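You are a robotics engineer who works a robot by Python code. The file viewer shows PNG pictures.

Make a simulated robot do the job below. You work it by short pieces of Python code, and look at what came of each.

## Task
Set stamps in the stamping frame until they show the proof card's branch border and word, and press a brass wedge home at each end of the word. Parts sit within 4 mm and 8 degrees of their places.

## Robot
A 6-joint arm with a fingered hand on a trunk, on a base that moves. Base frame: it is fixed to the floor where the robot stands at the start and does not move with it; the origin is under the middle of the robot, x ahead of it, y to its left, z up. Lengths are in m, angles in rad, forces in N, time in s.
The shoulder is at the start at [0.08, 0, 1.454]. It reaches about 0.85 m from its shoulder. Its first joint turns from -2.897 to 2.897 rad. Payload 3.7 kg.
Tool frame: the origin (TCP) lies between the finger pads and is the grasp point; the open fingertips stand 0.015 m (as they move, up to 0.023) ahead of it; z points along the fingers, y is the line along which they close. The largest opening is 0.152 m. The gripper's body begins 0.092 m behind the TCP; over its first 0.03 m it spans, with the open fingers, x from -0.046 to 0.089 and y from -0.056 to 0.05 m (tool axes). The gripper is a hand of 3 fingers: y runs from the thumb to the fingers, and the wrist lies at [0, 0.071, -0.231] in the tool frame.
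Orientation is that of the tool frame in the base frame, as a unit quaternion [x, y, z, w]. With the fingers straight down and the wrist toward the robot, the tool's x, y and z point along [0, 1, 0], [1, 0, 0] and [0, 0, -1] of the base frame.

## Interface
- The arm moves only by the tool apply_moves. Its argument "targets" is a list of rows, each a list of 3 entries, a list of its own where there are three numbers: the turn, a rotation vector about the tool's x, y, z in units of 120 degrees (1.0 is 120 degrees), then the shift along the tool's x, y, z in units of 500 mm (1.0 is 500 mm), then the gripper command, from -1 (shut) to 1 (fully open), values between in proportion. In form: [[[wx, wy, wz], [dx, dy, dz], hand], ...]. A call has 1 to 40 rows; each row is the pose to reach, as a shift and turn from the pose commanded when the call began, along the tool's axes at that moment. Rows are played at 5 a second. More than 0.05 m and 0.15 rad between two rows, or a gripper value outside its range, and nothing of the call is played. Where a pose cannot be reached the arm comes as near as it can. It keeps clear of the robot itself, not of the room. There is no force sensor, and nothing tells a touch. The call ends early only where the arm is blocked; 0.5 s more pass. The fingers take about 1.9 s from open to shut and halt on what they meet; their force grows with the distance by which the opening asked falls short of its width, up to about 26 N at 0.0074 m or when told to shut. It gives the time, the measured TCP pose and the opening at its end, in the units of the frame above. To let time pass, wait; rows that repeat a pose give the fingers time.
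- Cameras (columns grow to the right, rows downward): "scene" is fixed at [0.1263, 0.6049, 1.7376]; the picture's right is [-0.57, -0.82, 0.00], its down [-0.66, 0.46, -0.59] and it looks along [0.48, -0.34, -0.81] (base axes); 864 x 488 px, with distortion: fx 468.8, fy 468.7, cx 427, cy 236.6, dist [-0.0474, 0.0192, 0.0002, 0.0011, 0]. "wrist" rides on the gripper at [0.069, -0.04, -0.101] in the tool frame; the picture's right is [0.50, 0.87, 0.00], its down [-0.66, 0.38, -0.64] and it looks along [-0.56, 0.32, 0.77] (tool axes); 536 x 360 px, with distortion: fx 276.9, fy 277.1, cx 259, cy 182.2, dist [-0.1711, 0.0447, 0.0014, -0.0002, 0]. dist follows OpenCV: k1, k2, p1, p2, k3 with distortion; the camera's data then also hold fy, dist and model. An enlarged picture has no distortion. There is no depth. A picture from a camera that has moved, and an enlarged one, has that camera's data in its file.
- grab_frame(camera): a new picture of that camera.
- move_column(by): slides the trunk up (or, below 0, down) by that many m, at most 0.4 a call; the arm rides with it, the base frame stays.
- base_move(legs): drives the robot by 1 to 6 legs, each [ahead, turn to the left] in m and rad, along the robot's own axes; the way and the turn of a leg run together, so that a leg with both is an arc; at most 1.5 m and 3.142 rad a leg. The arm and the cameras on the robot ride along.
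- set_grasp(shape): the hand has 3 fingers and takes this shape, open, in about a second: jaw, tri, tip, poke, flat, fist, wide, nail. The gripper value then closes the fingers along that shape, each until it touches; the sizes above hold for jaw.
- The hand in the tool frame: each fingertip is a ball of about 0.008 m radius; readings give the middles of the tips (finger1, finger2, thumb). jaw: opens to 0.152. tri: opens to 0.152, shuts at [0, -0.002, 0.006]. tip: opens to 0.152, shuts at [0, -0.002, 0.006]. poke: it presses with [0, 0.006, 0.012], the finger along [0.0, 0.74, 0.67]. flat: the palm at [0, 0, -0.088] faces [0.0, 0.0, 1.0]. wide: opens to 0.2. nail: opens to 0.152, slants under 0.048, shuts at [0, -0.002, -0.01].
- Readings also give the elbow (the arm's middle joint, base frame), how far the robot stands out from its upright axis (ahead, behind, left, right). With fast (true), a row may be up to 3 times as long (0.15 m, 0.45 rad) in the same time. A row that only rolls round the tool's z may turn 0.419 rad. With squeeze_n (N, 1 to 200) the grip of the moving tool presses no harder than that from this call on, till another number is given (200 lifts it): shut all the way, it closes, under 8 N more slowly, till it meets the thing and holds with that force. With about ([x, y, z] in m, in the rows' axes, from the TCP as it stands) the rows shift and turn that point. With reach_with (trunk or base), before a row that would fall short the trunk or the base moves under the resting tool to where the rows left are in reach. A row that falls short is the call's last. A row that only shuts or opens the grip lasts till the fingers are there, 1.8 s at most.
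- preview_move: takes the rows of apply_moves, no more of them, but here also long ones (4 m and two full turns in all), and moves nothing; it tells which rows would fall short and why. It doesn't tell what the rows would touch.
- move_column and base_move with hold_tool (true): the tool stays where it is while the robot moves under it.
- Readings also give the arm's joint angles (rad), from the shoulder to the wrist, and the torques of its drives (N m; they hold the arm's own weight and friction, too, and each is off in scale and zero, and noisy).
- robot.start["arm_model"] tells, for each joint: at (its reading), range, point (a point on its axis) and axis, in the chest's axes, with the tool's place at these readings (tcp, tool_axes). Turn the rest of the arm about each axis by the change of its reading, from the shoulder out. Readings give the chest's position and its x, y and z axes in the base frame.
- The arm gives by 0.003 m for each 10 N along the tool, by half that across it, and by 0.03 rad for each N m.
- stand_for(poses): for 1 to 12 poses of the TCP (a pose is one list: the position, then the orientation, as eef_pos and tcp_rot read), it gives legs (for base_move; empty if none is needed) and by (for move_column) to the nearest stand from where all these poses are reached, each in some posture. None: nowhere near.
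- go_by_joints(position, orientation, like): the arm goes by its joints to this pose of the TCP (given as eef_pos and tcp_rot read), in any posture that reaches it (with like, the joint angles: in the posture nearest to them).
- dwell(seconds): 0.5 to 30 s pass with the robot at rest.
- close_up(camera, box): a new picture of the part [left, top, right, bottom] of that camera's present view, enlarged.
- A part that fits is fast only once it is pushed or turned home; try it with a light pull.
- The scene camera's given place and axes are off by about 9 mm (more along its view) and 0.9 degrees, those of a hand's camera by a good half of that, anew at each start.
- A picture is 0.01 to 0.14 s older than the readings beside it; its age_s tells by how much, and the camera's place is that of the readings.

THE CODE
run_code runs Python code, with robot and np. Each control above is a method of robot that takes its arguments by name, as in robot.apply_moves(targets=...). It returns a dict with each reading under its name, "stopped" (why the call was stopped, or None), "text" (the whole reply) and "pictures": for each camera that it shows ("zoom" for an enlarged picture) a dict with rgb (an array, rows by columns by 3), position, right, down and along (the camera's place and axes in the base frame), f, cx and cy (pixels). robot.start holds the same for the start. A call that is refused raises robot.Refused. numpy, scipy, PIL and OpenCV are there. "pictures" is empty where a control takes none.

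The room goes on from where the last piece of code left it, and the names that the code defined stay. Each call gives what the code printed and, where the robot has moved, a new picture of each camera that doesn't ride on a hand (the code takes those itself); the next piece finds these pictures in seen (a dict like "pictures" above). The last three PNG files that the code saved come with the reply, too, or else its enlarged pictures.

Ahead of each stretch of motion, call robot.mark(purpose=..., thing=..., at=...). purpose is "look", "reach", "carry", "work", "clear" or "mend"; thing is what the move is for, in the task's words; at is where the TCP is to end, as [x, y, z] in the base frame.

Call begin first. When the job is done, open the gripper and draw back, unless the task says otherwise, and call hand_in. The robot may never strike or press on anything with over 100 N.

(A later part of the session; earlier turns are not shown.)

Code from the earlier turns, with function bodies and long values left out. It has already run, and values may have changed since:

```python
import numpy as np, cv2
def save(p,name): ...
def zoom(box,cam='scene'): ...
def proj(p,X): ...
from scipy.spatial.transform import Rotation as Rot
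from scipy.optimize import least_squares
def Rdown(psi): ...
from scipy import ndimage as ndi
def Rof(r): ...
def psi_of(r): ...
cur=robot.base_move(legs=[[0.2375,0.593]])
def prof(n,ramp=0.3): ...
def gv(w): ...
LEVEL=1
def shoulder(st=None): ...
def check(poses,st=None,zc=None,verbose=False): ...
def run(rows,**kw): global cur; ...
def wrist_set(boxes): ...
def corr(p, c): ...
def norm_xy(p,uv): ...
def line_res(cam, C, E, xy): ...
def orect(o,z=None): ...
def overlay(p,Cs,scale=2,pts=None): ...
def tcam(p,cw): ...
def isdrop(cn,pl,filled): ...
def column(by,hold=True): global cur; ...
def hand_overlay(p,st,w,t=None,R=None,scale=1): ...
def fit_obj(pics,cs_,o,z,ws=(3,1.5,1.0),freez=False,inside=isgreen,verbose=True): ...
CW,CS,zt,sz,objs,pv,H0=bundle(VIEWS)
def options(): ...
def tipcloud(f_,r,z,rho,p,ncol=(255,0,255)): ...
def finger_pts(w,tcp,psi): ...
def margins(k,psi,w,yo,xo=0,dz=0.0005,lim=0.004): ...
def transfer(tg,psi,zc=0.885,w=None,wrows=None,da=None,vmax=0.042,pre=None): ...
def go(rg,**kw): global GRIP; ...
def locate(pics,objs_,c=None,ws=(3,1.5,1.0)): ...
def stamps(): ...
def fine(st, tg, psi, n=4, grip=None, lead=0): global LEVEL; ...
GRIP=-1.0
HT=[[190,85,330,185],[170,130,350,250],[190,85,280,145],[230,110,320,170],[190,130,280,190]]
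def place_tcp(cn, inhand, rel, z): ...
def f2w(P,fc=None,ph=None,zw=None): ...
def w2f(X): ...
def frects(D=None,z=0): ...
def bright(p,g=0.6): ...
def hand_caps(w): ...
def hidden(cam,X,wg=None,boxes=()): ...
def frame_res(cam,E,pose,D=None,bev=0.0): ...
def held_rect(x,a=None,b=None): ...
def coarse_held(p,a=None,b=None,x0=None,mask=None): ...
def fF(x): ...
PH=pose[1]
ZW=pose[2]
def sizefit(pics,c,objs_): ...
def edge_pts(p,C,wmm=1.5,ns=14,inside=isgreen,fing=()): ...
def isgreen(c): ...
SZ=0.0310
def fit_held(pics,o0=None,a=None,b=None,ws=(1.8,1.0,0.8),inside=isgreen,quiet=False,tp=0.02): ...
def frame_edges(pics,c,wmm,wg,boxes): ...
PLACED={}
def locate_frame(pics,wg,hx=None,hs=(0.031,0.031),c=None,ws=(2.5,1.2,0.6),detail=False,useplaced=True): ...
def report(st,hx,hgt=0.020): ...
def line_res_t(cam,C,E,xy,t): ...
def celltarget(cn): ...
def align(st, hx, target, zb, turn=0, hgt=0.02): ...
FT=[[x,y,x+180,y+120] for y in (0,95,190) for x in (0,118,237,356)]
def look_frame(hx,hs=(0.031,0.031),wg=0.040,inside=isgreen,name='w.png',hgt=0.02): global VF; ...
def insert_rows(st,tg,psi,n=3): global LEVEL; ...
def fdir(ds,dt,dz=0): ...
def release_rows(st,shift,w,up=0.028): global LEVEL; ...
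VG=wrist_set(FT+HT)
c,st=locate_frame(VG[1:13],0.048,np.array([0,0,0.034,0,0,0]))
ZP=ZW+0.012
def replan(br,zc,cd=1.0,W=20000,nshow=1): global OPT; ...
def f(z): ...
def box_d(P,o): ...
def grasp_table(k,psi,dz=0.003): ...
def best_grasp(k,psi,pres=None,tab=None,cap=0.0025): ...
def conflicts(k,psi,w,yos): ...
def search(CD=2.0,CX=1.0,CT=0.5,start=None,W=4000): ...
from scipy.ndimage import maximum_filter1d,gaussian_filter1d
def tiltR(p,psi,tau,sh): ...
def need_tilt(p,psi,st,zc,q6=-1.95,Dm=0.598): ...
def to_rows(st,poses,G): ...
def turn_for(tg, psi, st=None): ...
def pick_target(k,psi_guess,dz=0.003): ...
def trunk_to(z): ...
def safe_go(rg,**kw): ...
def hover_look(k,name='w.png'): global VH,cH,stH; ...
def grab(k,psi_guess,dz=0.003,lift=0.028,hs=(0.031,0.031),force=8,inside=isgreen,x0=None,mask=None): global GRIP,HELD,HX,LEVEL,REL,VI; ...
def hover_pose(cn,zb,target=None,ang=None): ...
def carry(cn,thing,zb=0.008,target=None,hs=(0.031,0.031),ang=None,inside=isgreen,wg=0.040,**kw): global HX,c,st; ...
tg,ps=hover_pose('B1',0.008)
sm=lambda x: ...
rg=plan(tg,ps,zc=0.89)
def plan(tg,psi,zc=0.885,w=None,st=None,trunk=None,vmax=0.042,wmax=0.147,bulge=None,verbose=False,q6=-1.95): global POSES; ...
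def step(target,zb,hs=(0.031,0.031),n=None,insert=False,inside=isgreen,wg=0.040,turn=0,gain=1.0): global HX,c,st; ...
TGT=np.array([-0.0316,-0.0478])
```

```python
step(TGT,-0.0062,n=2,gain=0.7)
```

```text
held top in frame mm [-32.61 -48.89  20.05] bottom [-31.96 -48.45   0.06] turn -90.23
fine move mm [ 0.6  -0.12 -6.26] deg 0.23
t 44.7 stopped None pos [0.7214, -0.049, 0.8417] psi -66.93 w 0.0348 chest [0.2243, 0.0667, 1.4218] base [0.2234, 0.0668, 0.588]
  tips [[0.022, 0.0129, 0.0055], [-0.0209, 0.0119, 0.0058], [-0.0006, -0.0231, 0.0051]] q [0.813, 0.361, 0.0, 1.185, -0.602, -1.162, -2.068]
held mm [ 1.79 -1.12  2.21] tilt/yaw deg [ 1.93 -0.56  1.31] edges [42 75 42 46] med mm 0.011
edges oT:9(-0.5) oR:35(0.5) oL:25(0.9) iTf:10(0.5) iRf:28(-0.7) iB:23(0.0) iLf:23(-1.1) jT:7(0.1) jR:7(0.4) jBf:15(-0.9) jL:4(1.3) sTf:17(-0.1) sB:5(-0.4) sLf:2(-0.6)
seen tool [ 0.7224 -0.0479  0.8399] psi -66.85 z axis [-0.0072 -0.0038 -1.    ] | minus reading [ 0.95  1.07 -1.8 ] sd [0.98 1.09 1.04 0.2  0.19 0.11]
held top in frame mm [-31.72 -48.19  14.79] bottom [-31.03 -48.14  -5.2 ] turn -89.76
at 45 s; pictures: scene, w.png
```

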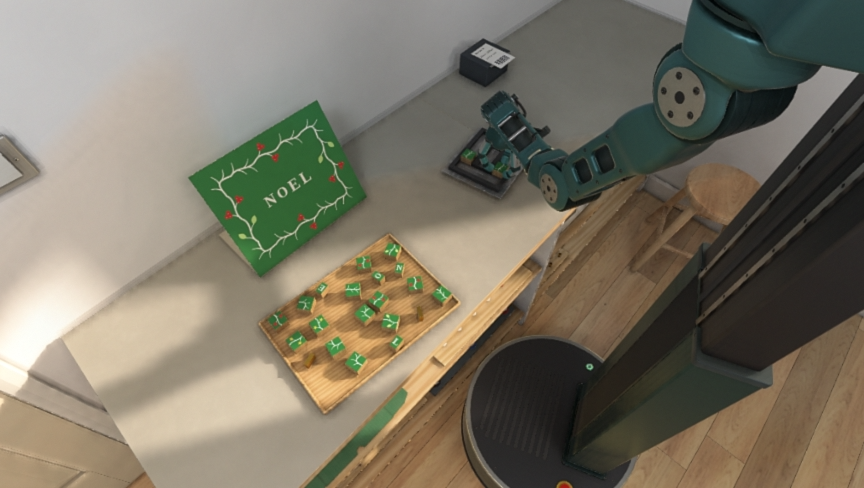

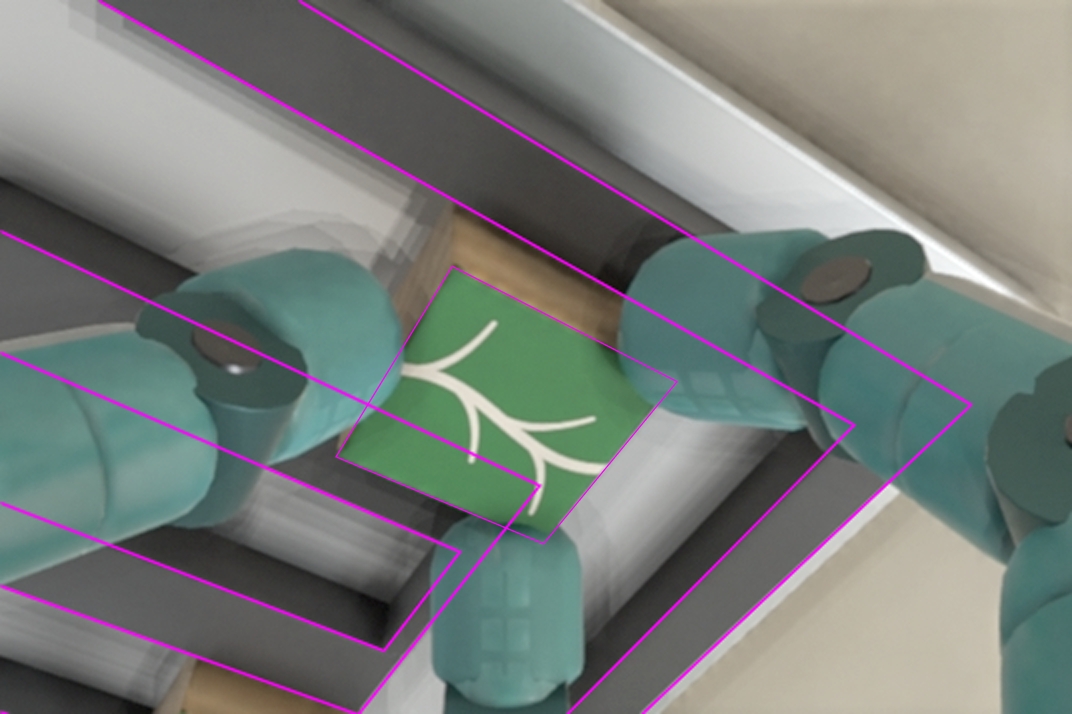

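```python
def release(cn,thing,w=0.048,shift=(0,0,0),up=0.026,hs=(0.031,0.031),target=None,inside=isgreen,ztop=0.012):
    global c,st,VG,LEVEL
    top,bot,ang=report(st,HX);t=np.array(cur['eef_pos']);robot.mark(purpose='clear',thing=thing,at=[float(t[0]),float(t[1]),float(t[2]+up)])
    sh=fdir(*shift);rows,g=release_rows(st,sh,w,up)
    if not np.any(shift): rows=rows[1:]
    go((rows,g));X=(top+bot)/2+sh
    o=dict(x=X[0],y=X[1],ang=PH+ang,a=hs[0],b=hs[1],z=ZW+ztop);PLACED[cn]=o
    VG=wrist_set(FT+HT);c,st=locate_frame(VG[1:13],w)
    save(cv2.resize(bright(zoom([130,20,390,220],'wrist'),0.7)['rgb'],None,fx=2,fy=2,interpolation=cv2.INTER_CUBIC),'rel.png')
    o=fit_obj(VG[1:],[c]*17,o,ZW+ztop,ws=(2.0,1.0,0.7),freez=True,inside=inside);print(cn,'placed at mm',np.round(w2f([o['x'],o['y'],o['z']])*1e3,2),'turn %.1f'%((o['ang']-PH+45)%90-45))
    o=fit_obj(VG[1:],[c]*17,dict(o,z=ZW+ztop),ZW+ztop,ws=(0.8,),inside=inside,verbose=False);PLACED[cn]=o;print('   if seated',np.round(w2f([o['x'],o['y'],o['z']])*1e3,2))
def reach(k,psi_guess,thing,trunk=None,dz=0.003,**kw):
    g,ps,wo=pick_target(k,psi_guess,dz);robot.mark(purpose='reach',thing=thing,at=list(map(float,g)))
    if trunk: trunk_to(trunk)
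    safe_go(plan(g+[0,0,0.022],ps,zc=0.882,w=wo,**kw));hover_look(k)
release('B1','twig stamp')
reach(0,-22,'berry stamp')
```

```text
held top in frame mm [-31.72 -48.19  14.79] bottom [-31.03 -48.14  -5.2 ] turn -89.76
t 46.8 stopped None pos [0.7204, -0.0481, 0.869] psi -66.93 w 0.0488 chest [0.2243, 0.0667, 1.4218] base [0.2234, 0.0668, 0.588]
  tips [[0.0272, 0.0162, 0.0059], [-0.0288, 0.0157, 0.0061], [0.0001, -0.0326, 0.0061]] q [0.812, 0.346, 0.0, 1.309, -0.579, -1.253, -2.131]
edges oT:16(-0.4) oR:31(0.4) oL:29(0.5) iTf:17(0.5) iRf:23(-0.7) iB:21(0.2) iLf:23(-1.3) jT:5(-0.2) jR:16(0.2) jBf:26(-0.3) jL:21(0.4) sTf:8(-0.0) sB:4(-0.3) sLf:7(-1.8)
seen tool [ 0.7213 -0.047   0.8663] psi -66.77 z axis [-0.0059 -0.0043 -1.    ] | minus reading [ 0.94  1.06 -2.71] sd [0.98 1.11 0.97 0.22 0.22 0.1 ]
fit 0.7223 -0.0519 z 0.8350 ang -67.52 edges [ 0 79  3 66] med mm 0.023
B1 placed at mm [-29.25 -47.94  12.04] turn 0.9
   if seated [-28.91 -47.91  12.  ]
grasp 0 offsets [0.001 0.    0.048 4.   ] margins {0: 1.6, 6: 1.3}
turn 48 bulge 0.00 max lean 0 (end need 0) step 0.043 0.081 rows 14 maxD 0.555 qmin [-0.18  0.22  1.08 -0.65 -1.41 -2.16] qmax [ 0.81  0.46  1.54 -0.57 -1.24 -1.92] maxdq 0.11
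t 50.1 stopped None pos [0.6811, 0.3944, 0.8553] psi -19.38 w 0.0488 chest [0.2242, 0.0671, 1.4218] base [0.2233, 0.0668, 0.588]
  tips [[0.0272, 0.0162, 0.0059], [-0.0288, 0.0157, 0.0061], [0.0001, -0.0326, 0.0061]] q [-0.173, 0.468, 0.0, 1.059, -0.648, -1.237, -1.918]
seen tool [0.6815 0.3948 0.8546] psi -19.41 z axis [-0.0001  0.003  -1.    ] | minus reading [ 0.3653  0.3959 -0.6731] | stamps {0: 103, 2: 73, 5: 106, 6: 1, 7: 27, 3: 21, 8: 64, 10: 13, 11: 30, 1: 18, 4: 22, 9: 32, 13: 6} med 0.18
fit 0.6787 0.3922 z 0.8319 ang 66.60 edges [32 25 23 25] med mm 0.025
  moved by mm 0.06 0.03 deg -0.2
at 50 s; pictures: scene, rel.png, w.png
```

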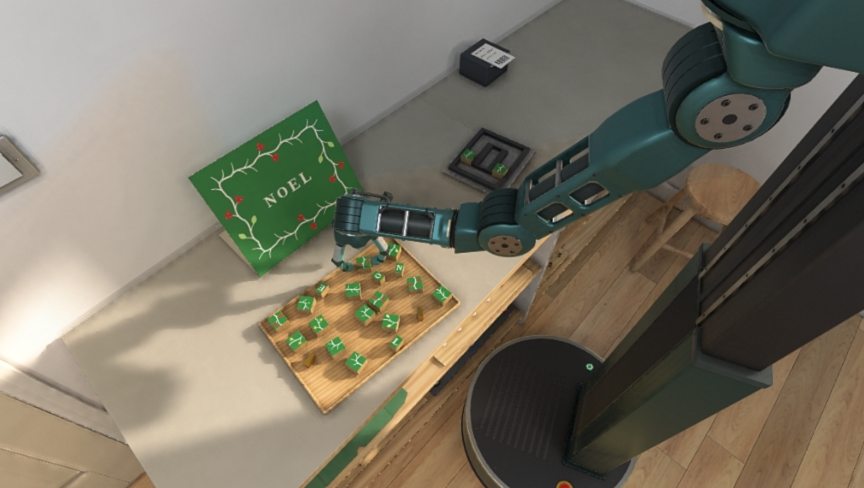

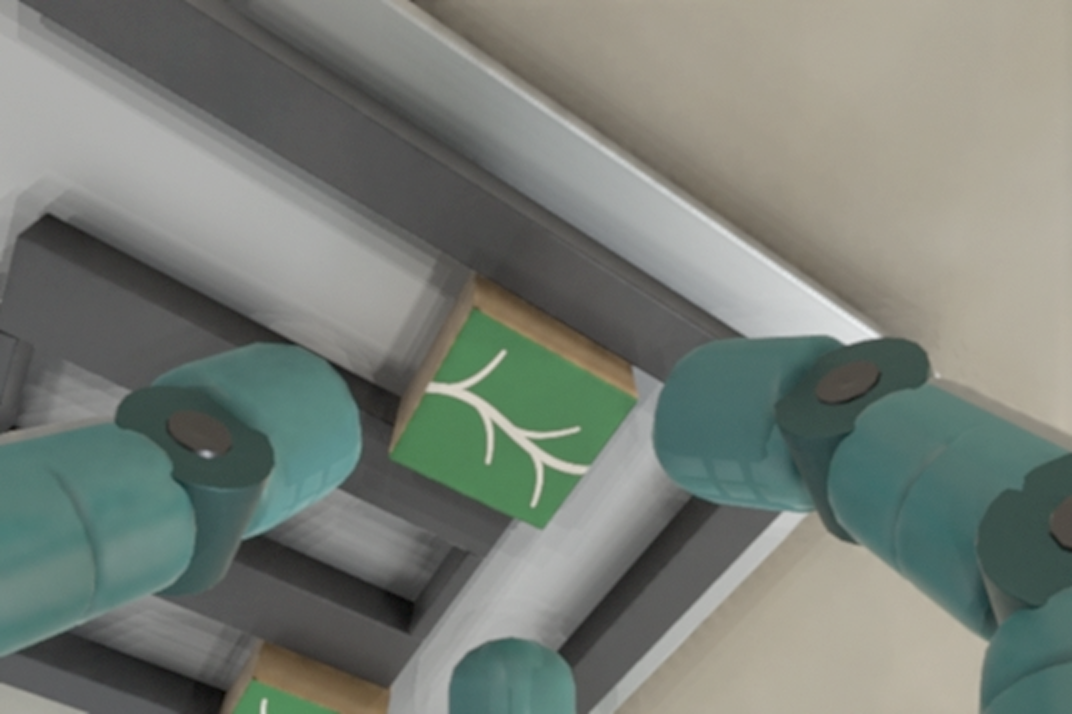

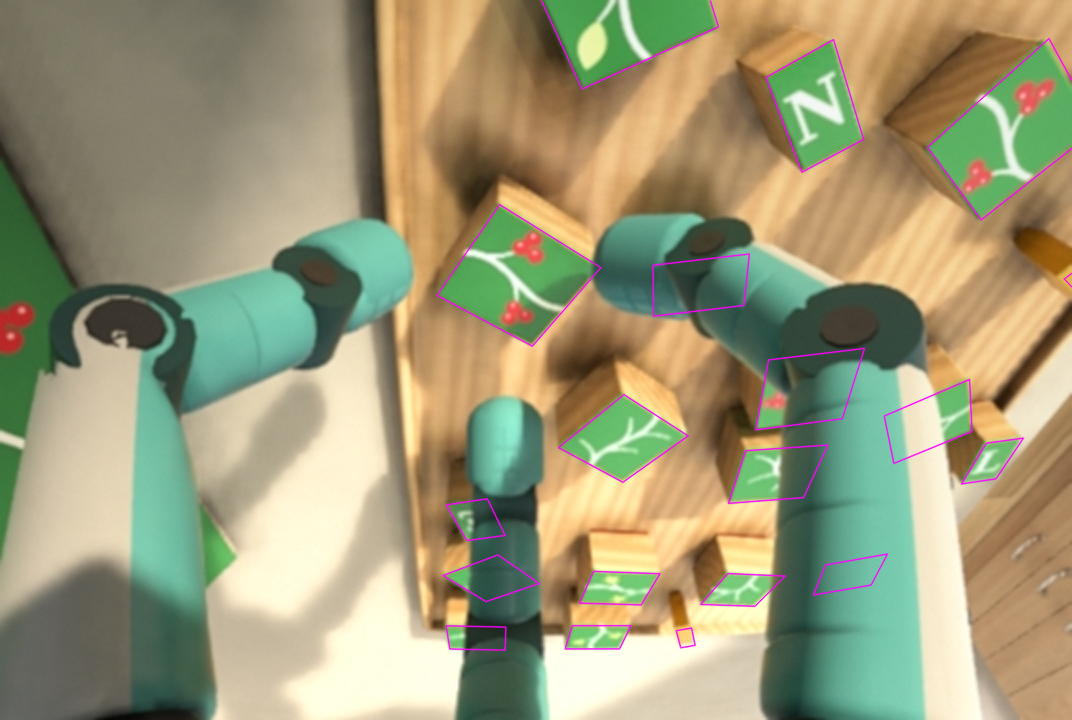

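```python
def coarse_obj(p,cam,o,rng=0.005,mask=None):
    f_=p['rgb'].astype(int).transpose(2,0,1);m=ndi.binary_closing(isgreen(f_) if mask is None else mask,np.ones((7,7)));best=None
    for ds in np.arange(-rng,rng+1e-4,0.001):
        for dt in np.arange(-rng,rng+1e-4,0.001):
            d=fdir(ds,dt);q=dict(o,x=o['x']+d[0],y=o['y']+d[1]);M=np.zeros(m.shape,np.uint8);cv2.fillPoly(M,[np.int32(proj(cam,orect(q,o['z'])))],1);D=cv2.dilate(M,np.ones((7,7),np.uint8))
            if M.sum()==0: continue
            s=m[M>0].mean()-m[(D>0)&(M==0)].mean()
            if best is None or s>best[0]: best=(s,q)
    return best[1]
o=coarse_obj(VG[13],corr(VG[13],c),PLACED['B1']);o=fit_obj(VG[1:],[c]*17,o,ZP,ws=(1.5,0.8),freez=True);print(w2f([o['x'],o['y'],o['z']])*1e3,o['ang']-PH);PLACED['B1']=dict(o,z=ZP)
grab(0,-22,force=4)
```

```text
fit 0.7206 -0.0478 z 0.8350 ang -67.38 edges [60 80 72 73] med mm 0.025
[-33.6325 -48.0459  12.1174] -88.99790981849053
grasp 0 offsets [0.001 0.    0.048 4.   ] margins {0: 1.6, 6: 1.2}
down mm [ -2.48  -1.62 -19.71] deg 0.02
t 53.3 stopped None pos [0.6776, 0.3941, 0.8629] psi -19.38 w 0.0349 chest [0.2242, 0.0669, 1.4218] base [0.2234, 0.0668, 0.588]
  tips [[0.0223, 0.0123, 0.0062], [-0.0213, 0.0121, 0.0062], [-0.0004, -0.0216, 0.0055]] q [-0.175, 0.449, 0.0, 1.122, -0.639, -1.272, -1.943]
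held mm [1.9  0.12 2.57] tilt/yaw deg [0.75 0.17 1.92] edges [44 74 45 45] med mm 0.012
design heading minus hand heading 178.1
at 53 s; pictures: scene, w.png
```

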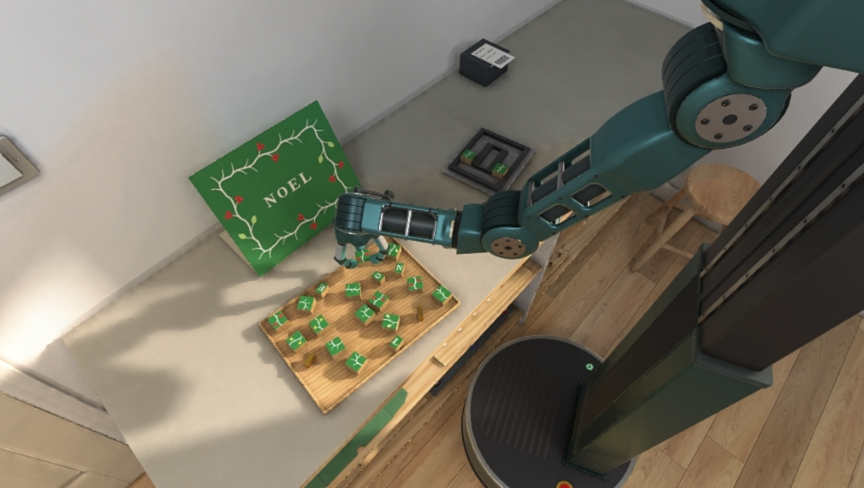

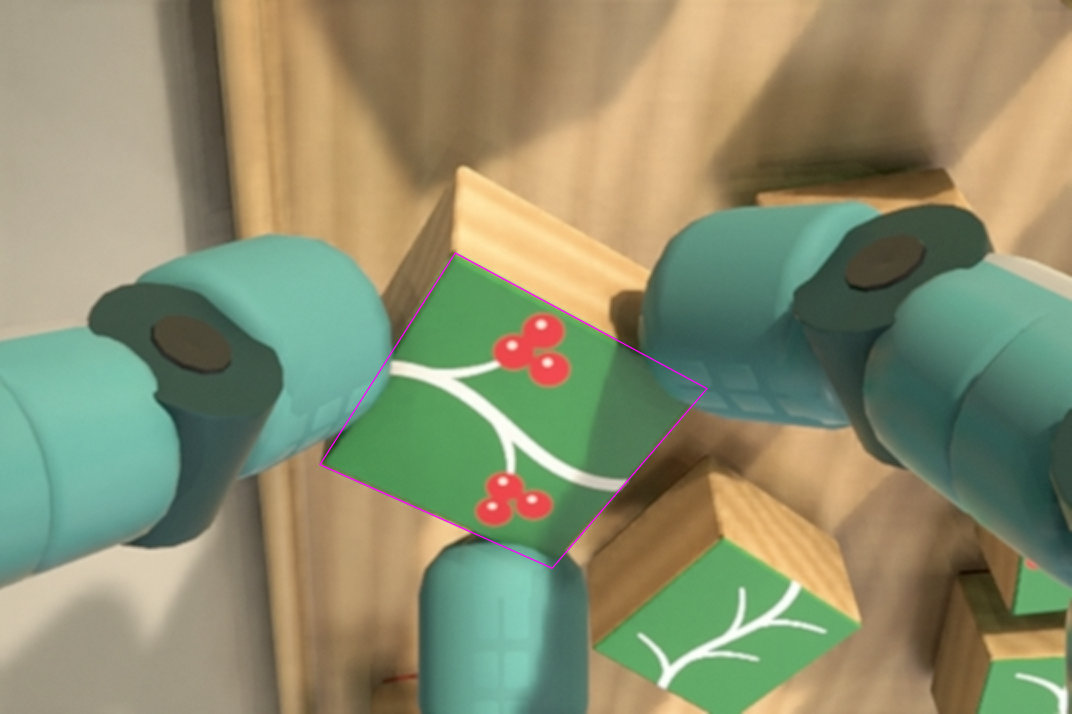

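```python
def release(cn,thing,w=0.048,shift=(0,0,0),up=0.026,hs=(0.031,0.031),inside=isgreen,ztop=0.012):
    global c,st,VG,LEVEL
    top,bot,ang=report(st,HX);t=np.array(cur['eef_pos']);robot.mark(purpose='clear',thing=thing,at=[float(t[0]),float(t[1]),float(t[2]+up)])
    sh=fdir(*shift);rows,g=release_rows(st,sh,w,up)
    if not np.any(shift): rows=rows[1:]
    go((rows,g));X=(top+bot)/2+sh
    o=dict(x=X[0],y=X[1],ang=PH+ang,a=hs[0],b=hs[1],z=ZW+ztop);PLACED[cn]=o
    VG=wrist_set(FT+HT);c,st=locate_frame(VG[1:13],w)
    save(cv2.resize(bright(zoom([130,20,390,220],'wrist'),0.7)['rgb'],None,fx=2,fy=2,interpolation=cv2.INTER_CUBIC),'rel.png')
    refit(cn,VG,c,inside,ztop)
def refit(cn,V,c,inside=isgreen,ztop=0.012):
    o=PLACED[cn];best=None
    for ds,dt in [(0,0),(-2,0),(2,0),(0,-2),(0,2)]:
        d=fdir(ds*1e-3,dt*1e-3);q=dict(o,x=o['x']+d[0],y=o['y']+d[1],z=ZW+ztop)
        try: q=fit_obj(V[1:],[c]*len(V),q,ZW+ztop,ws=(1.6,0.8),inside=inside,verbose=False)
        except Exception: continue
        n=np.sqrt(np.bincount(np.concatenate([edge_pts(corr(p,c),orect(q,q['z']),0.5,inside=inside)[:,0].astype(int) for p in V[1:]]),minlength=4)).sum()
        if best is None or n>best[0]+0.5: best=(n,q)
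    q=best[1];PLACED[cn]=q;o=fit_obj(V[1:],[c]*len(V),q,ZW+ztop,ws=(0.8,),freez=True,inside=inside)
    print(cn,'placed at mm',np.round(w2f([q['x'],q['y'],q['z']])[:2]*1e3,2),'turn %.1f'%((q['ang']-PH+45)%90-45),'free fit',np.round(w2f([o['x'],o['y'],o['z']])*1e3,2))
ARMOFF=np.array([-0.0012,-0.0006,0.0012])
TGT=np.array([0.0008,-0.0478]);carry('B2','berry stamp',zb=0.011,target=TGT)
```

```text
turn -47 bulge 0.00 max lean 0 (end need 0) step 0.042 0.073 rows 16 maxD 0.549 qmin [-0.18  0.23  1.13 -0.64 -1.42 -2.23] qmax [ 0.88  0.45  1.56 -0.54 -1.13 -1.95] maxdq 0.13
t 57.0 stopped None pos [0.7353, -0.0811, 0.8591] psi -66.23 w 0.0349 chest [0.2246, 0.0664, 1.4218] base [0.2233, 0.0668, 0.588]
  tips [[0.0223, 0.0123, 0.0062], [-0.0213, 0.0121, 0.0062], [-0.0004, -0.0216, 0.0055]] q [0.881, 0.429, 0.0, 1.143, -0.567, -1.138, -2.155]
held mm [ 2.03 -0.11  2.41] tilt/yaw deg [0.57 0.53 1.71] edges [42 74 20 47] med mm 0.011
edges oT:23(-0.4) oR:26(0.2) oL:29(0.6) iTf:21(0.7) iRf:1(-3.4) iB:23(-0.1) iLf:28(-0.8) jT:18(-0.1) jL:22(0.8) sTf:14(-0.2) sLf:12(-0.6)
seen tool [ 0.7366 -0.0819  0.8574] psi -66.00 z axis [-0.006  -0.0015 -1.    ] | minus reading [ 1.3  -0.76 -1.68] sd [1.34 1.22 1.36 0.27 0.27 0.07]
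held top in frame mm [  4.1  -47.7   32.11] bottom [  4.29 -48.    12.11] turn -89.32
at 57 s; pictures: scene, w.png
```

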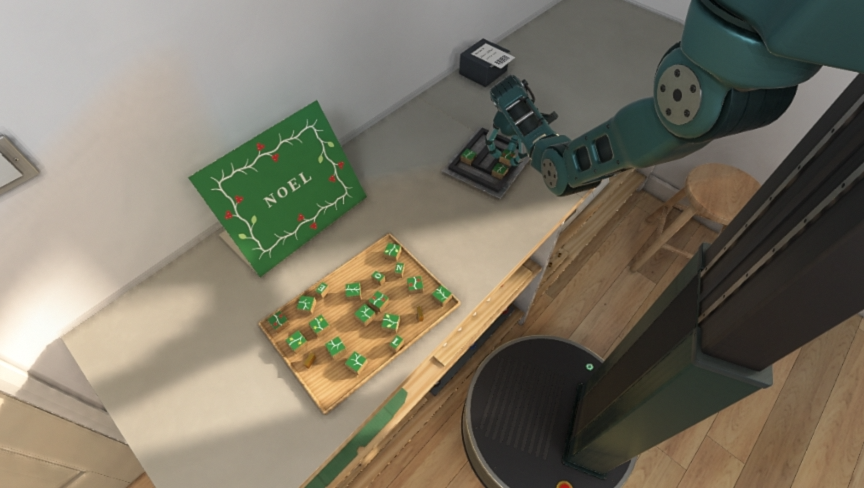

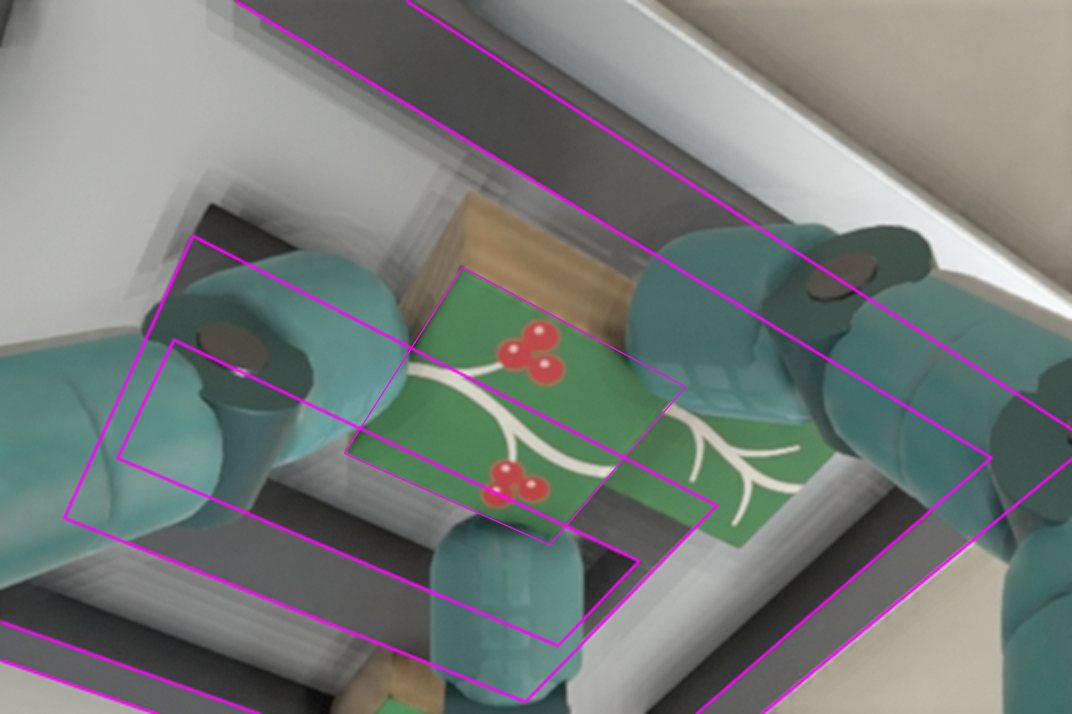

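```python
def fit_held(pics,o0=None,a=None,b=None,ws=(1.8,1.0,0.8),inside=isgreen,quiet=False,tp=0.02,prior=False):
    a=a or SZ;b=b or SZ;x=np.array(o0,float);x0=x.copy();cs_=[tcam(p,CW) for p in pics];Cx=lambda x:held_rect(x,a,b)
    sp=np.array([4e-4,4e-4,2.5e-4,0.008,0.008,0.02]) if prior else np.array([1,1,1,tp,tp,1.])
    if not prior: x0[3:5]=0
    for w in ws:
        obs=[]
        for p in cs_:
            E=edge_pts(p,Cx(x),w,ns=24,inside=inside,fing=(3,))
            if len(E): obs.append((p,E[:,0].astype(int),norm_xy(p,E[:,1:])))
        ee=np.concatenate([o[1] for o in obs]);xy=np.concatenate([o[2] for o in obs]);wt=np.sqrt(np.minimum(1,25/np.maximum(np.bincount(ee,minlength=4),1)))[ee]
        r=least_squares(lambda x:np.r_[wt*line_res(cs_[0],Cx(x),ee,xy)*0.13/0.00006,(x-x0)/sp],x,loss='soft_l1',x_scale=[1e-3]*3+[1e-2]*3);x=r.x
    if not quiet: print('held mm',np.round(x[:3]*1e3,2),'tilt/yaw deg',np.round(np.degrees(x[3:]),2),'edges',np.bincount(ee,minlength=4),'med mm %.3f'%(np.median(abs(r.fun))*0.06))
    return x
def look_frame(hx,hs=(0.031,0.031),wg=0.040,inside=isgreen,name='w.png',hgt=0.02):
    global VF
    VF=wrist_set(FT+HT);hx=fit_held(VF[13:],hx,*hs,inside=inside,prior=True,ws=(1.5,0.8,0.6))
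    c,st=locate_frame(VF[1:13],wg,hx,hs,ws=(3,1.5,0.7));top,bot,ang=report(st,hx,hgt)
    p=zoom([140,60,380,240],'wrist');q=bright(p,0.7);q['rgb']=cv2.resize(q['rgb'],None,fx=2,fy=2,interpolation=cv2.INTER_CUBIC);q.update(f=q['f']*2,cx=q['cx']*2+.5,cy=q['cy']*2+.5)
    q['rgb']=overlay(corr(q,c),[f2w(r) for r in frects().values()],1);save(overlay(tcam(q,CW),[held_rect(hx,*hs)],1),name);return c,st,hx
def err(target):
    R=Rof(st);t=np.array(st['eef_pos']);Rh=R@cv2.Rodrigues(HX[3:6])[0];b=w2f(t+R@HX[:3]+Rh[:,2]*0.02);y=-Rh[:,1]
    return (b[:2]-target)*1e3,b[2]*1e3,(np.degrees(np.arctan2(y[1],y[0]))-PH+45)%90-45
step(TGT,0.0018)
e,zb,a=err(TGT);print(e,zb,a)
if abs(e[1])<0.9 and abs(a)<1.2 and e[0]>-2: step(TGT,-0.0062,n=2,gain=0.7,insert=abs(e[1])>0.5)
```

```text
held top in frame mm [  4.1  -47.7   32.11] bottom [  4.29 -48.    12.11] turn -89.32
fine move mm [ -1.13   3.23 -10.31] deg -0.68
t 58.1 stopped None pos [0.7342, -0.0791, 0.8486] psi -66.68 w 0.0334 chest [0.2243, 0.0667, 1.4218] base [0.2234, 0.0668, 0.588]
  tips [[0.0223, 0.0123, 0.0062], [-0.0213, 0.0121, 0.0062], [0.0, -0.0224, 0.0068]] q [0.874, 0.429, 0.0, 1.101, -0.585, -1.114, -2.115]
held mm [ 2.21 -0.29  2.4 ] tilt/yaw deg [0.27 1.35 1.76] edges [47 76  8 48] med mm 0.010
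edges oT:20(-0.5) oR:26(0.2) oL:27(0.6) iTf:20(0.8) iRf:5(-2.0) iB:11(-0.0) iLf:27(-0.9) jT:19(-0.1) jL:17(0.4) sTf:16(-0.1) sLf:6(-1.1)
seen tool [ 0.7354 -0.0781  0.8472] psi -66.53 z axis [-0.0049 -0.004  -1.    ] | minus reading [ 1.19  1.05 -1.4 ] sd [1.12 1.21 1.22 0.26 0.22 0.07]
held top in frame mm [  0.29 -47.6   21.91] bottom [  0.43 -48.19   1.92] turn -89.90
[-0.3733 -0.3888] 1.9153697152982652 0.095210999048561
held top in frame mm [  0.29 -47.6   21.91] bottom [  0.43 -48.19   1.92] turn -89.90
fine move mm [ 0.28 -0.19 -8.12] deg -0.10
t 59.0 stopped None pos [0.7349, -0.0783, 0.8414] psi -67.16 w 0.0329 chest [0.224, 0.0667, 1.4218] base [0.2234, 0.0668, 0.588]
  tips [[0.0223, 0.0123, 0.0062], [-0.0213, 0.0121, 0.0062], [0.0, -0.0224, 0.0068]] q [0.874, 0.438, 0.0, 1.056, -0.599, -1.087, -2.086]
held mm [ 2.43 -0.18  2.59] tilt/yaw deg [0.31 0.6  1.56] edges [47 73 47 50] med mm 0.014
edges oT:20(-0.4) oR:23(0.2) oL:27(0.7) iTf:18(1.0) iRf:6(-1.7) iB:12(0.0) iLf:25(-1.1) jT:16(-0.1) jL:12(0.4) sTf:16(-0.3) sB:6(-0.8) sLf:4(-1.2)
seen tool [ 0.7354 -0.0787  0.8402] psi -67.06 z axis [-0.0052 -0.0043 -1.    ] | minus reading [ 0.5  -0.36 -1.25] sd [1.2  1.23 1.27 0.26 0.23 0.06]
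held top in frame mm [  0.73 -48.04  14.67] bottom [  0.88 -48.38  -5.33] turn -90.23
at 59 s; pictures: scene, w.png
```

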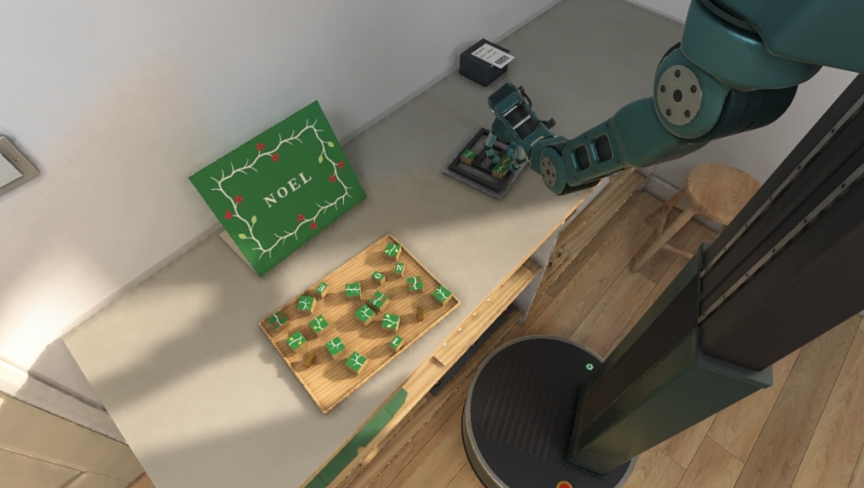

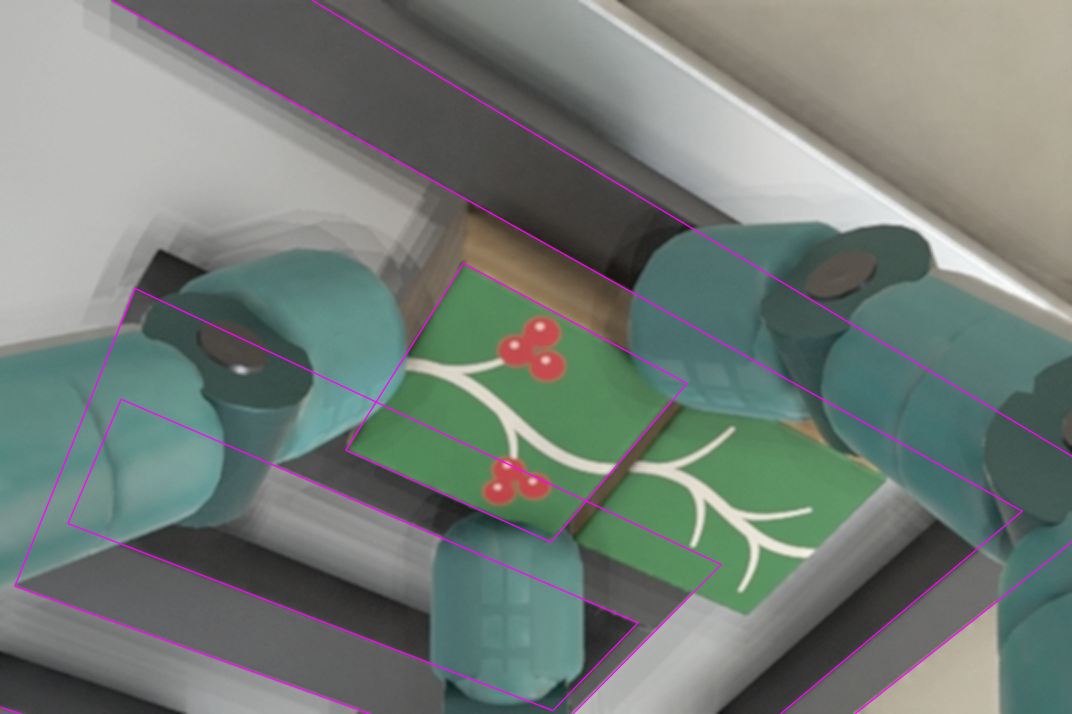

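```python
release('B2','berry stamp');refit('B1',VG,c)
reach(14,-46,'leaf stamp')
```

```text
held top in frame mm [  0.73 -48.04  14.67] bottom [  0.88 -48.38  -5.33] turn -90.23
t 61.1 stopped None pos [0.734, -0.0789, 0.8673] psi -67.16 w 0.0479 chest [0.2243, 0.0667, 1.4218] base [0.2234, 0.0668, 0.588]
  tips [[0.0292, 0.017, 0.0058], [-0.0278, 0.0155, 0.0051], [0.0002, -0.0317, 0.0056]] q [0.874, 0.422, 0.0, 1.182, -0.571, -1.178, -2.152]
edges oT:25(-0.4) oR:27(0.1) oL:34(0.6) iTf:24(0.6) iRf:2(-2.7) iLf:33(-0.7) jT:25(-0.2) jL:20(0.7) sTf:12(-0.2) sB:18(-0.2) sLf:12(-0.6)
seen tool [ 0.7353 -0.0792  0.8649] psi -67.05 z axis [-0.0056 -0.0021 -1.    ] | minus reading [ 1.3  -0.33 -2.4 ] sd [1.39 1.53 1.03 0.34 0.28 0.08]
fit 0.7331 -0.0787 z 0.8350 ang -69.06 edges [63 73 71 75] med mm 0.026
B2 placed at mm [ -0.3 -47.7] turn -0.7 free fit [ -0.29 -47.73  12.05]
fit 0.7210 -0.0473 z 0.8339 ang -67.47 edges [70  0 31 51] med mm 0.031
B1 placed at mm [-33.49 -48.03] turn 0.9 free fit [-34.   -47.42  10.98]
grasp 14 offsets [ 0.001 -0.001  0.049  4.   ] margins {14: 2.1, 19: 2.5}
turn 24 bulge 0.00 max lean 0 (end need 0) step 0.043 0.034 rows 17 maxD 0.540 qmin [-0.52  0.06  1.19 -0.72 -1.86 -2.18] qmax [ 0.87  0.42  1.75 -0.56 -1.18 -1.39] maxdq 0.14
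t 64.9 stopped None pos [0.5206, 0.4208, 0.8546] psi -43.08 w 0.0489 chest [0.224, 0.067, 1.4218] base [0.2233, 0.0668, 0.588]
  tips [[0.0284, 0.016, 0.0063], [-0.0278, 0.0155, 0.0051], [-0.0003, -0.0326, 0.0059]] q [-0.525, 0.312, 0.0, 1.309, -0.686, -1.794, -1.379]
seen tool [0.5219 0.4234 0.8552] psi -42.89 z axis [ 0.002  -0.0014 -1.    ] | minus reading [1.3335 2.5628 0.5793] | stamps {11: 118, 14: 112, 19: 50, 8: 89, 13: 54, 18: 135, 6: 15, 10: 6, 2: 25, 3: 26, 5: 25, 4: 30, 9: 35} med 0.09
fit 0.5219 0.4205 z 0.8319 ang 43.32 edges [31 32 23 26] med mm 0.029
  moved by mm -0.05 -0.0 deg -0.0
at 65 s; pictures: scene, rel.png, w.png
```

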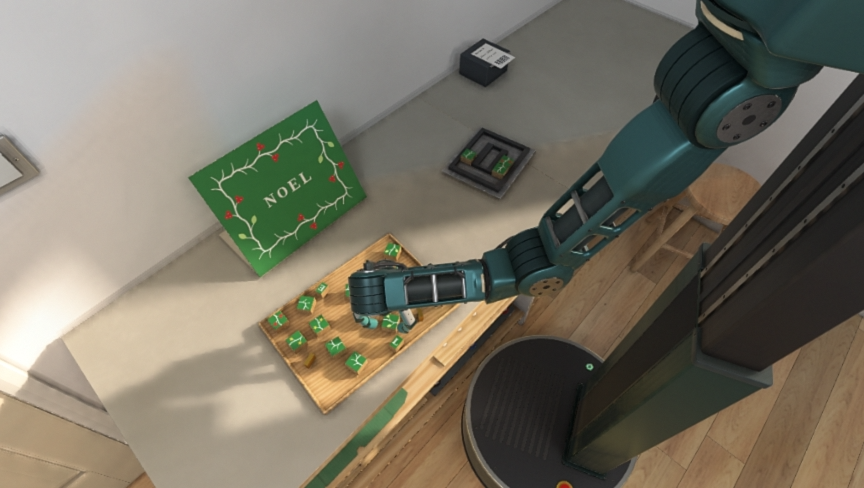

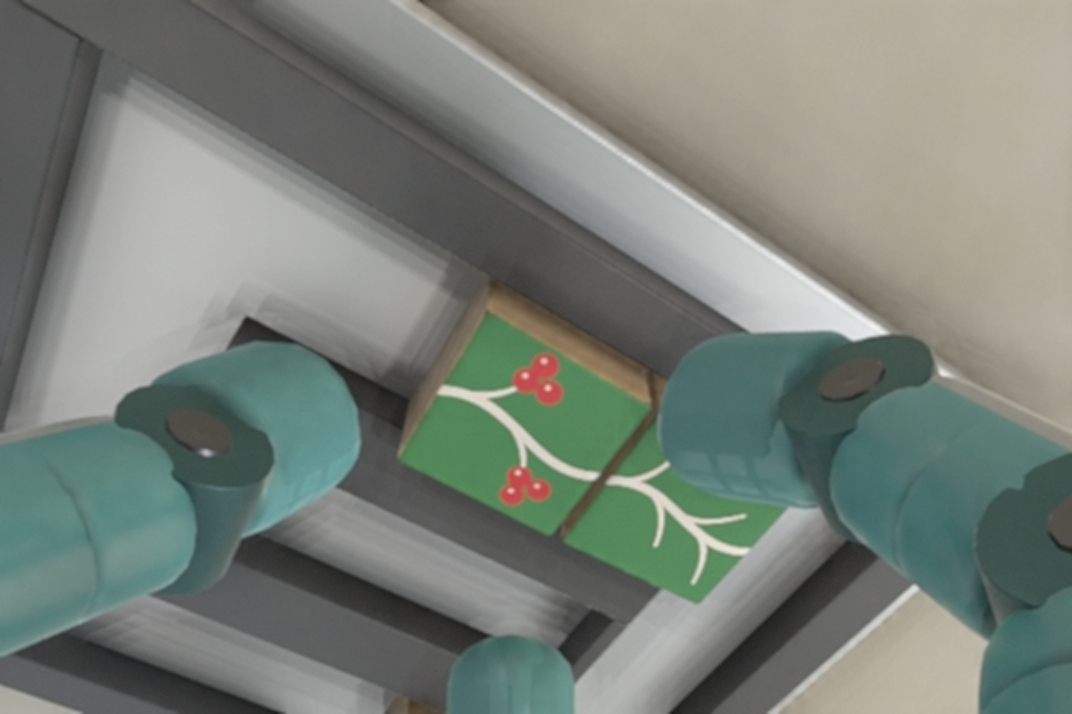

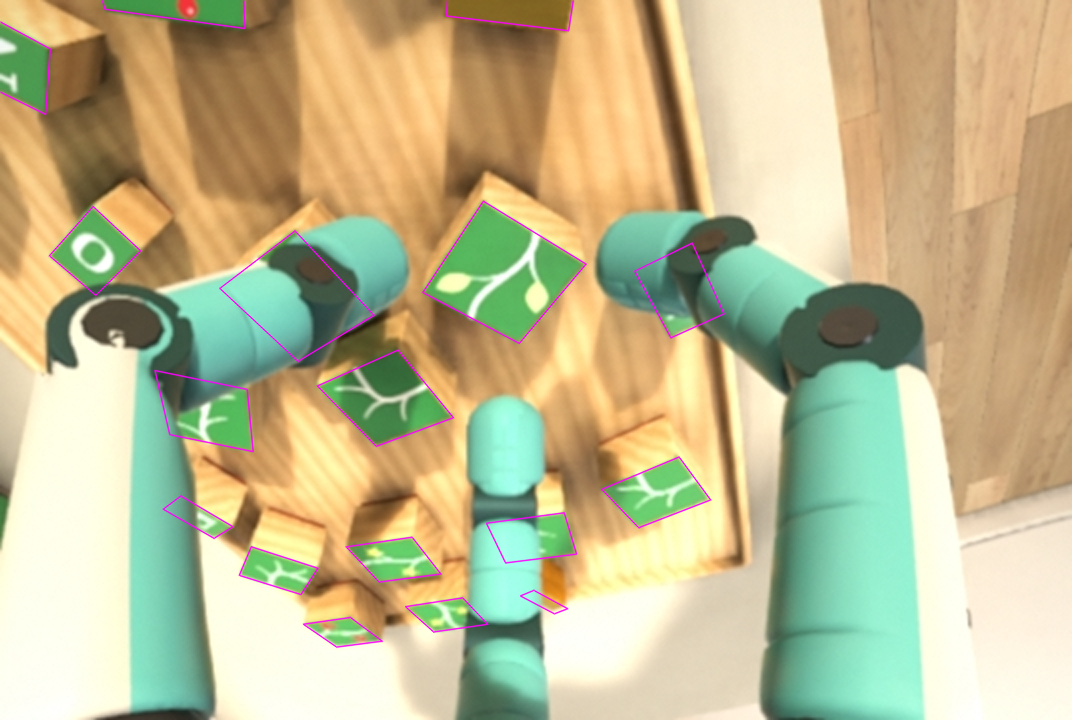

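```python
grab(14,-46,force=5)
assert abs(HX[2]-0.0025)<0.002 and 0.030<cur['grip_width']<0.040
ARMOFF=np.array([-0.0012,0.0008,0.0008])
TGT=np.array([-0.0639,-0.0156]);carry('L1','leaf stamp',zb=0.011,target=TGT)
```

```text
grasp 14 offsets [ 0.001 -0.001  0.049  4.   ] margins {14: 2.1, 19: 2.5}
down mm [ -0.06  -1.41 -20.26] deg 0.21
t 68.6 stopped None pos [0.5211, 0.4192, 0.8647] psi -42.46 w 0.0305 chest [0.2242, 0.067, 1.4218] base [0.2234, 0.0668, 0.588]
  tips [[0.0226, 0.0141, 0.0077], [-0.021, 0.0127, 0.0071], [0.0011, -0.0204, 0.0045]] q [-0.524, 0.302, 0.0, 1.361, -0.693, -1.819, -1.415]
held mm [1.41 1.66 3.04] tilt/yaw deg [ 2.6  -0.06  2.6 ] edges [49 61 46 37] med mm 0.011
design heading minus hand heading 87.4
turn -23 bulge 0.00 max lean 0 (end need 0) step 0.042 0.036 rows 16 maxD 0.540 qmin [-0.52  0.11  1.2  -0.72 -1.87 -2.08] qmax [ 0.71  0.39  1.72 -0.6  -1.24 -1.42] maxdq 0.14
t 72.3 stopped None pos [0.7427, -0.0072, 0.856] psi -65.65 w 0.0303 chest [0.2245, 0.0665, 1.4218] base [0.2233, 0.0668, 0.588]
  tips [[0.0214, 0.0123, 0.0065], [-0.0209, 0.0118, 0.0061], [-0.0004, -0.0213, 0.0067]] q [0.71, 0.396, 0.0, 1.185, -0.621, -1.237, -2.019]
held mm [1.32 1.51 2.77] tilt/yaw deg [0.14 0.4  2.24] edges [51 58 44 37] med mm 0.012
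edges oT:16(-0.3) oL:12(-0.0) iTf:15(1.0) iB:4(1.5) iLf:10(-2.4) jT:13(-0.4) jR:17(0.3) jBf:1(1.2) jL:8(0.3) sTf:26(-0.3) sRf:5(-0.8) sB:34(-0.4)
seen tool [ 0.7431 -0.007   0.8544] psi -65.52 z axis [-0.0084 -0.0063 -0.9999] | minus reading [ 0.44  0.21 -1.6 ] sd [0.89 1.79 0.6  0.26 0.14 0.19]
held top in frame mm [-64.72 -13.43  28.73] bottom [-64.62 -13.77   8.73] turn -89.38
at 72 s; pictures: scene, w.png
```

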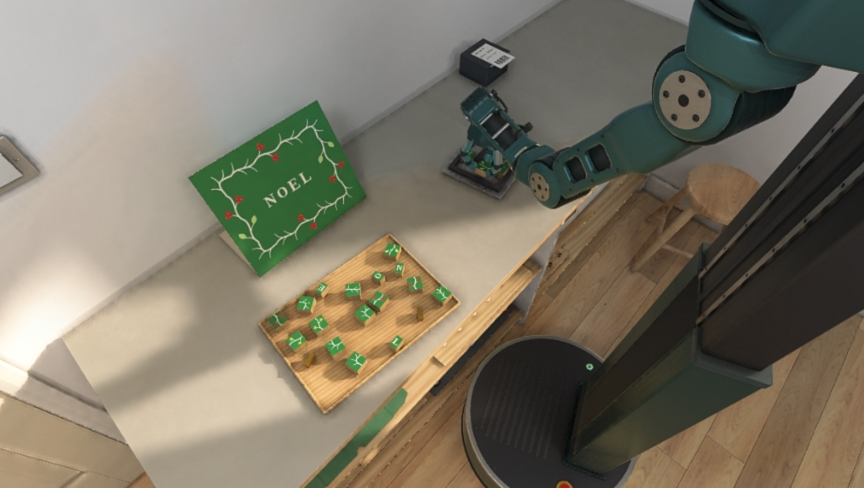

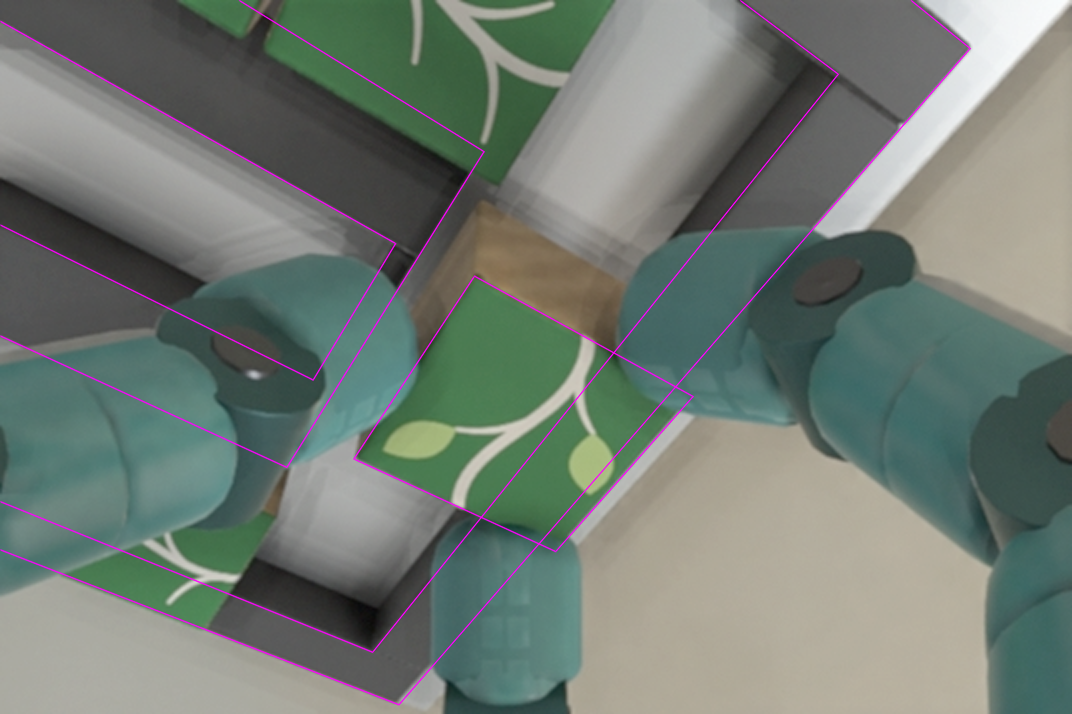

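```python
def set_in(target,axes,lo=(-9,-9),hi=(9,9),zfin=-0.0062,**kw):
    # axes: the frame axes (0 s, 1 t) along which the walls leave 0.8 mm
    step(target,0.0018,**kw)
    for i in range(3):
        e,zb,a=err(target);print('>> error',np.round(e,2),'z %.1f turn %.1f'%(zb,a))
        if all(abs(e[x])<0.95 for x in axes) and abs(a)<1.3 and all(lo[x]<e[x]<hi[x] for x in (0,1)):
            step(target,zfin,n=2,gain=0.7,insert=any(abs(e[x])>0.5 for x in axes),**kw);e,zb,a=err(target);print('>> in',np.round(e,2),'z %.1f turn %.1f'%(zb,a));return zb<zfin*1e3+2.2
        step(target,0.0012,n=1,gain=0.85,**kw)
    return False
okk=set_in(TGT,[0]);print(okk)
```

```text
held top in frame mm [-64.72 -13.43  28.73] bottom [-64.62 -13.77   8.73] turn -89.38
fine move mm [-1.5  -1.41 -6.93] deg -0.62
t 73.6 stopped None pos [0.7399, -0.0076, 0.8488] psi -66.57 w 0.0315 chest [0.2243, 0.0667, 1.4218] base [0.2234, 0.0668, 0.588]
  tips [[0.0214, 0.0123, 0.0065], [-0.0209, 0.0118, 0.0061], [-0.0004, -0.0207, 0.0052]] q [0.712, 0.396, 0.0, 1.155, -0.632, -1.223, -1.99]
held mm [1.85 1.49 1.7 ] tilt/yaw deg [0.43 1.09 1.79] edges [51 56 43 37] med mm 0.016
edges oT:15(-0.3) oL:10(0.1) iTf:12(1.2) iB:5(1.7) iLf:11(-2.4) jT:7(-0.2) jR:19(0.1) jBf:5(0.9) sTf:17(-0.4) sRf:5(-0.9) sB:32(-0.4)
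seen tool [ 0.7411 -0.008   0.8469] psi -66.19 z axis [-0.008  -0.0057 -1.    ] | minus reading [ 1.18 -0.45 -1.9 ] sd [0.82 1.81 0.58 0.27 0.12 0.18]
held top in frame mm [-64.49 -16.23  22.3 ] bottom [-64.28 -16.79   2.31] turn -89.58
>> error [-0.38 -1.19] z 2.3 turn 0.4
held top in frame mm [-64.49 -16.23  22.3 ] bottom [-64.28 -16.79   2.31] turn -89.58
fine move mm [ 0.81 -0.01 -8.51] deg -0.42
t 74.5 stopped None pos [0.7407, -0.0091, 0.8409] psi -66.57 w 0.0308 chest [0.2245, 0.0668, 1.4218] base [0.2234, 0.0668, 0.588]
  tips [[0.0214, 0.0123, 0.0065], [-0.0214, 0.0117, 0.0072], [-0.0004, -0.0207, 0.0052]] q [0.712, 0.407, 0.0, 1.108, -0.639, -1.194, -1.965]
held mm [1.56 1.48 2.37] tilt/yaw deg [1.98 1.   2.3 ] edges [51 56 45 38] med mm 0.017
edges oT:14(-0.5) oL:25(0.2) iTf:11(1.2) iB:4(0.2) iLf:7(-2.9) jT:5(-0.7) jR:20(0.2) jBf:4(1.4) jL:2(0.3) sTf:15(-1.0) sRf:5(-0.9) sB:31(-0.3)
seen tool [ 0.7426 -0.0078  0.8396] psi -66.32 z axis [-0.0099 -0.0039 -0.9999] | minus reading [ 1.87  1.26 -1.31] sd [0.93 1.87 0.74 0.31 0.13 0.13]
held top in frame mm [-64.14 -14.49  14.33] bottom [-63.44 -15.04  -5.65] turn -90.20
>> in [0.46 0.56] z -5.6 turn -0.2
True
at 74 s; pictures: scene, w.png
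```

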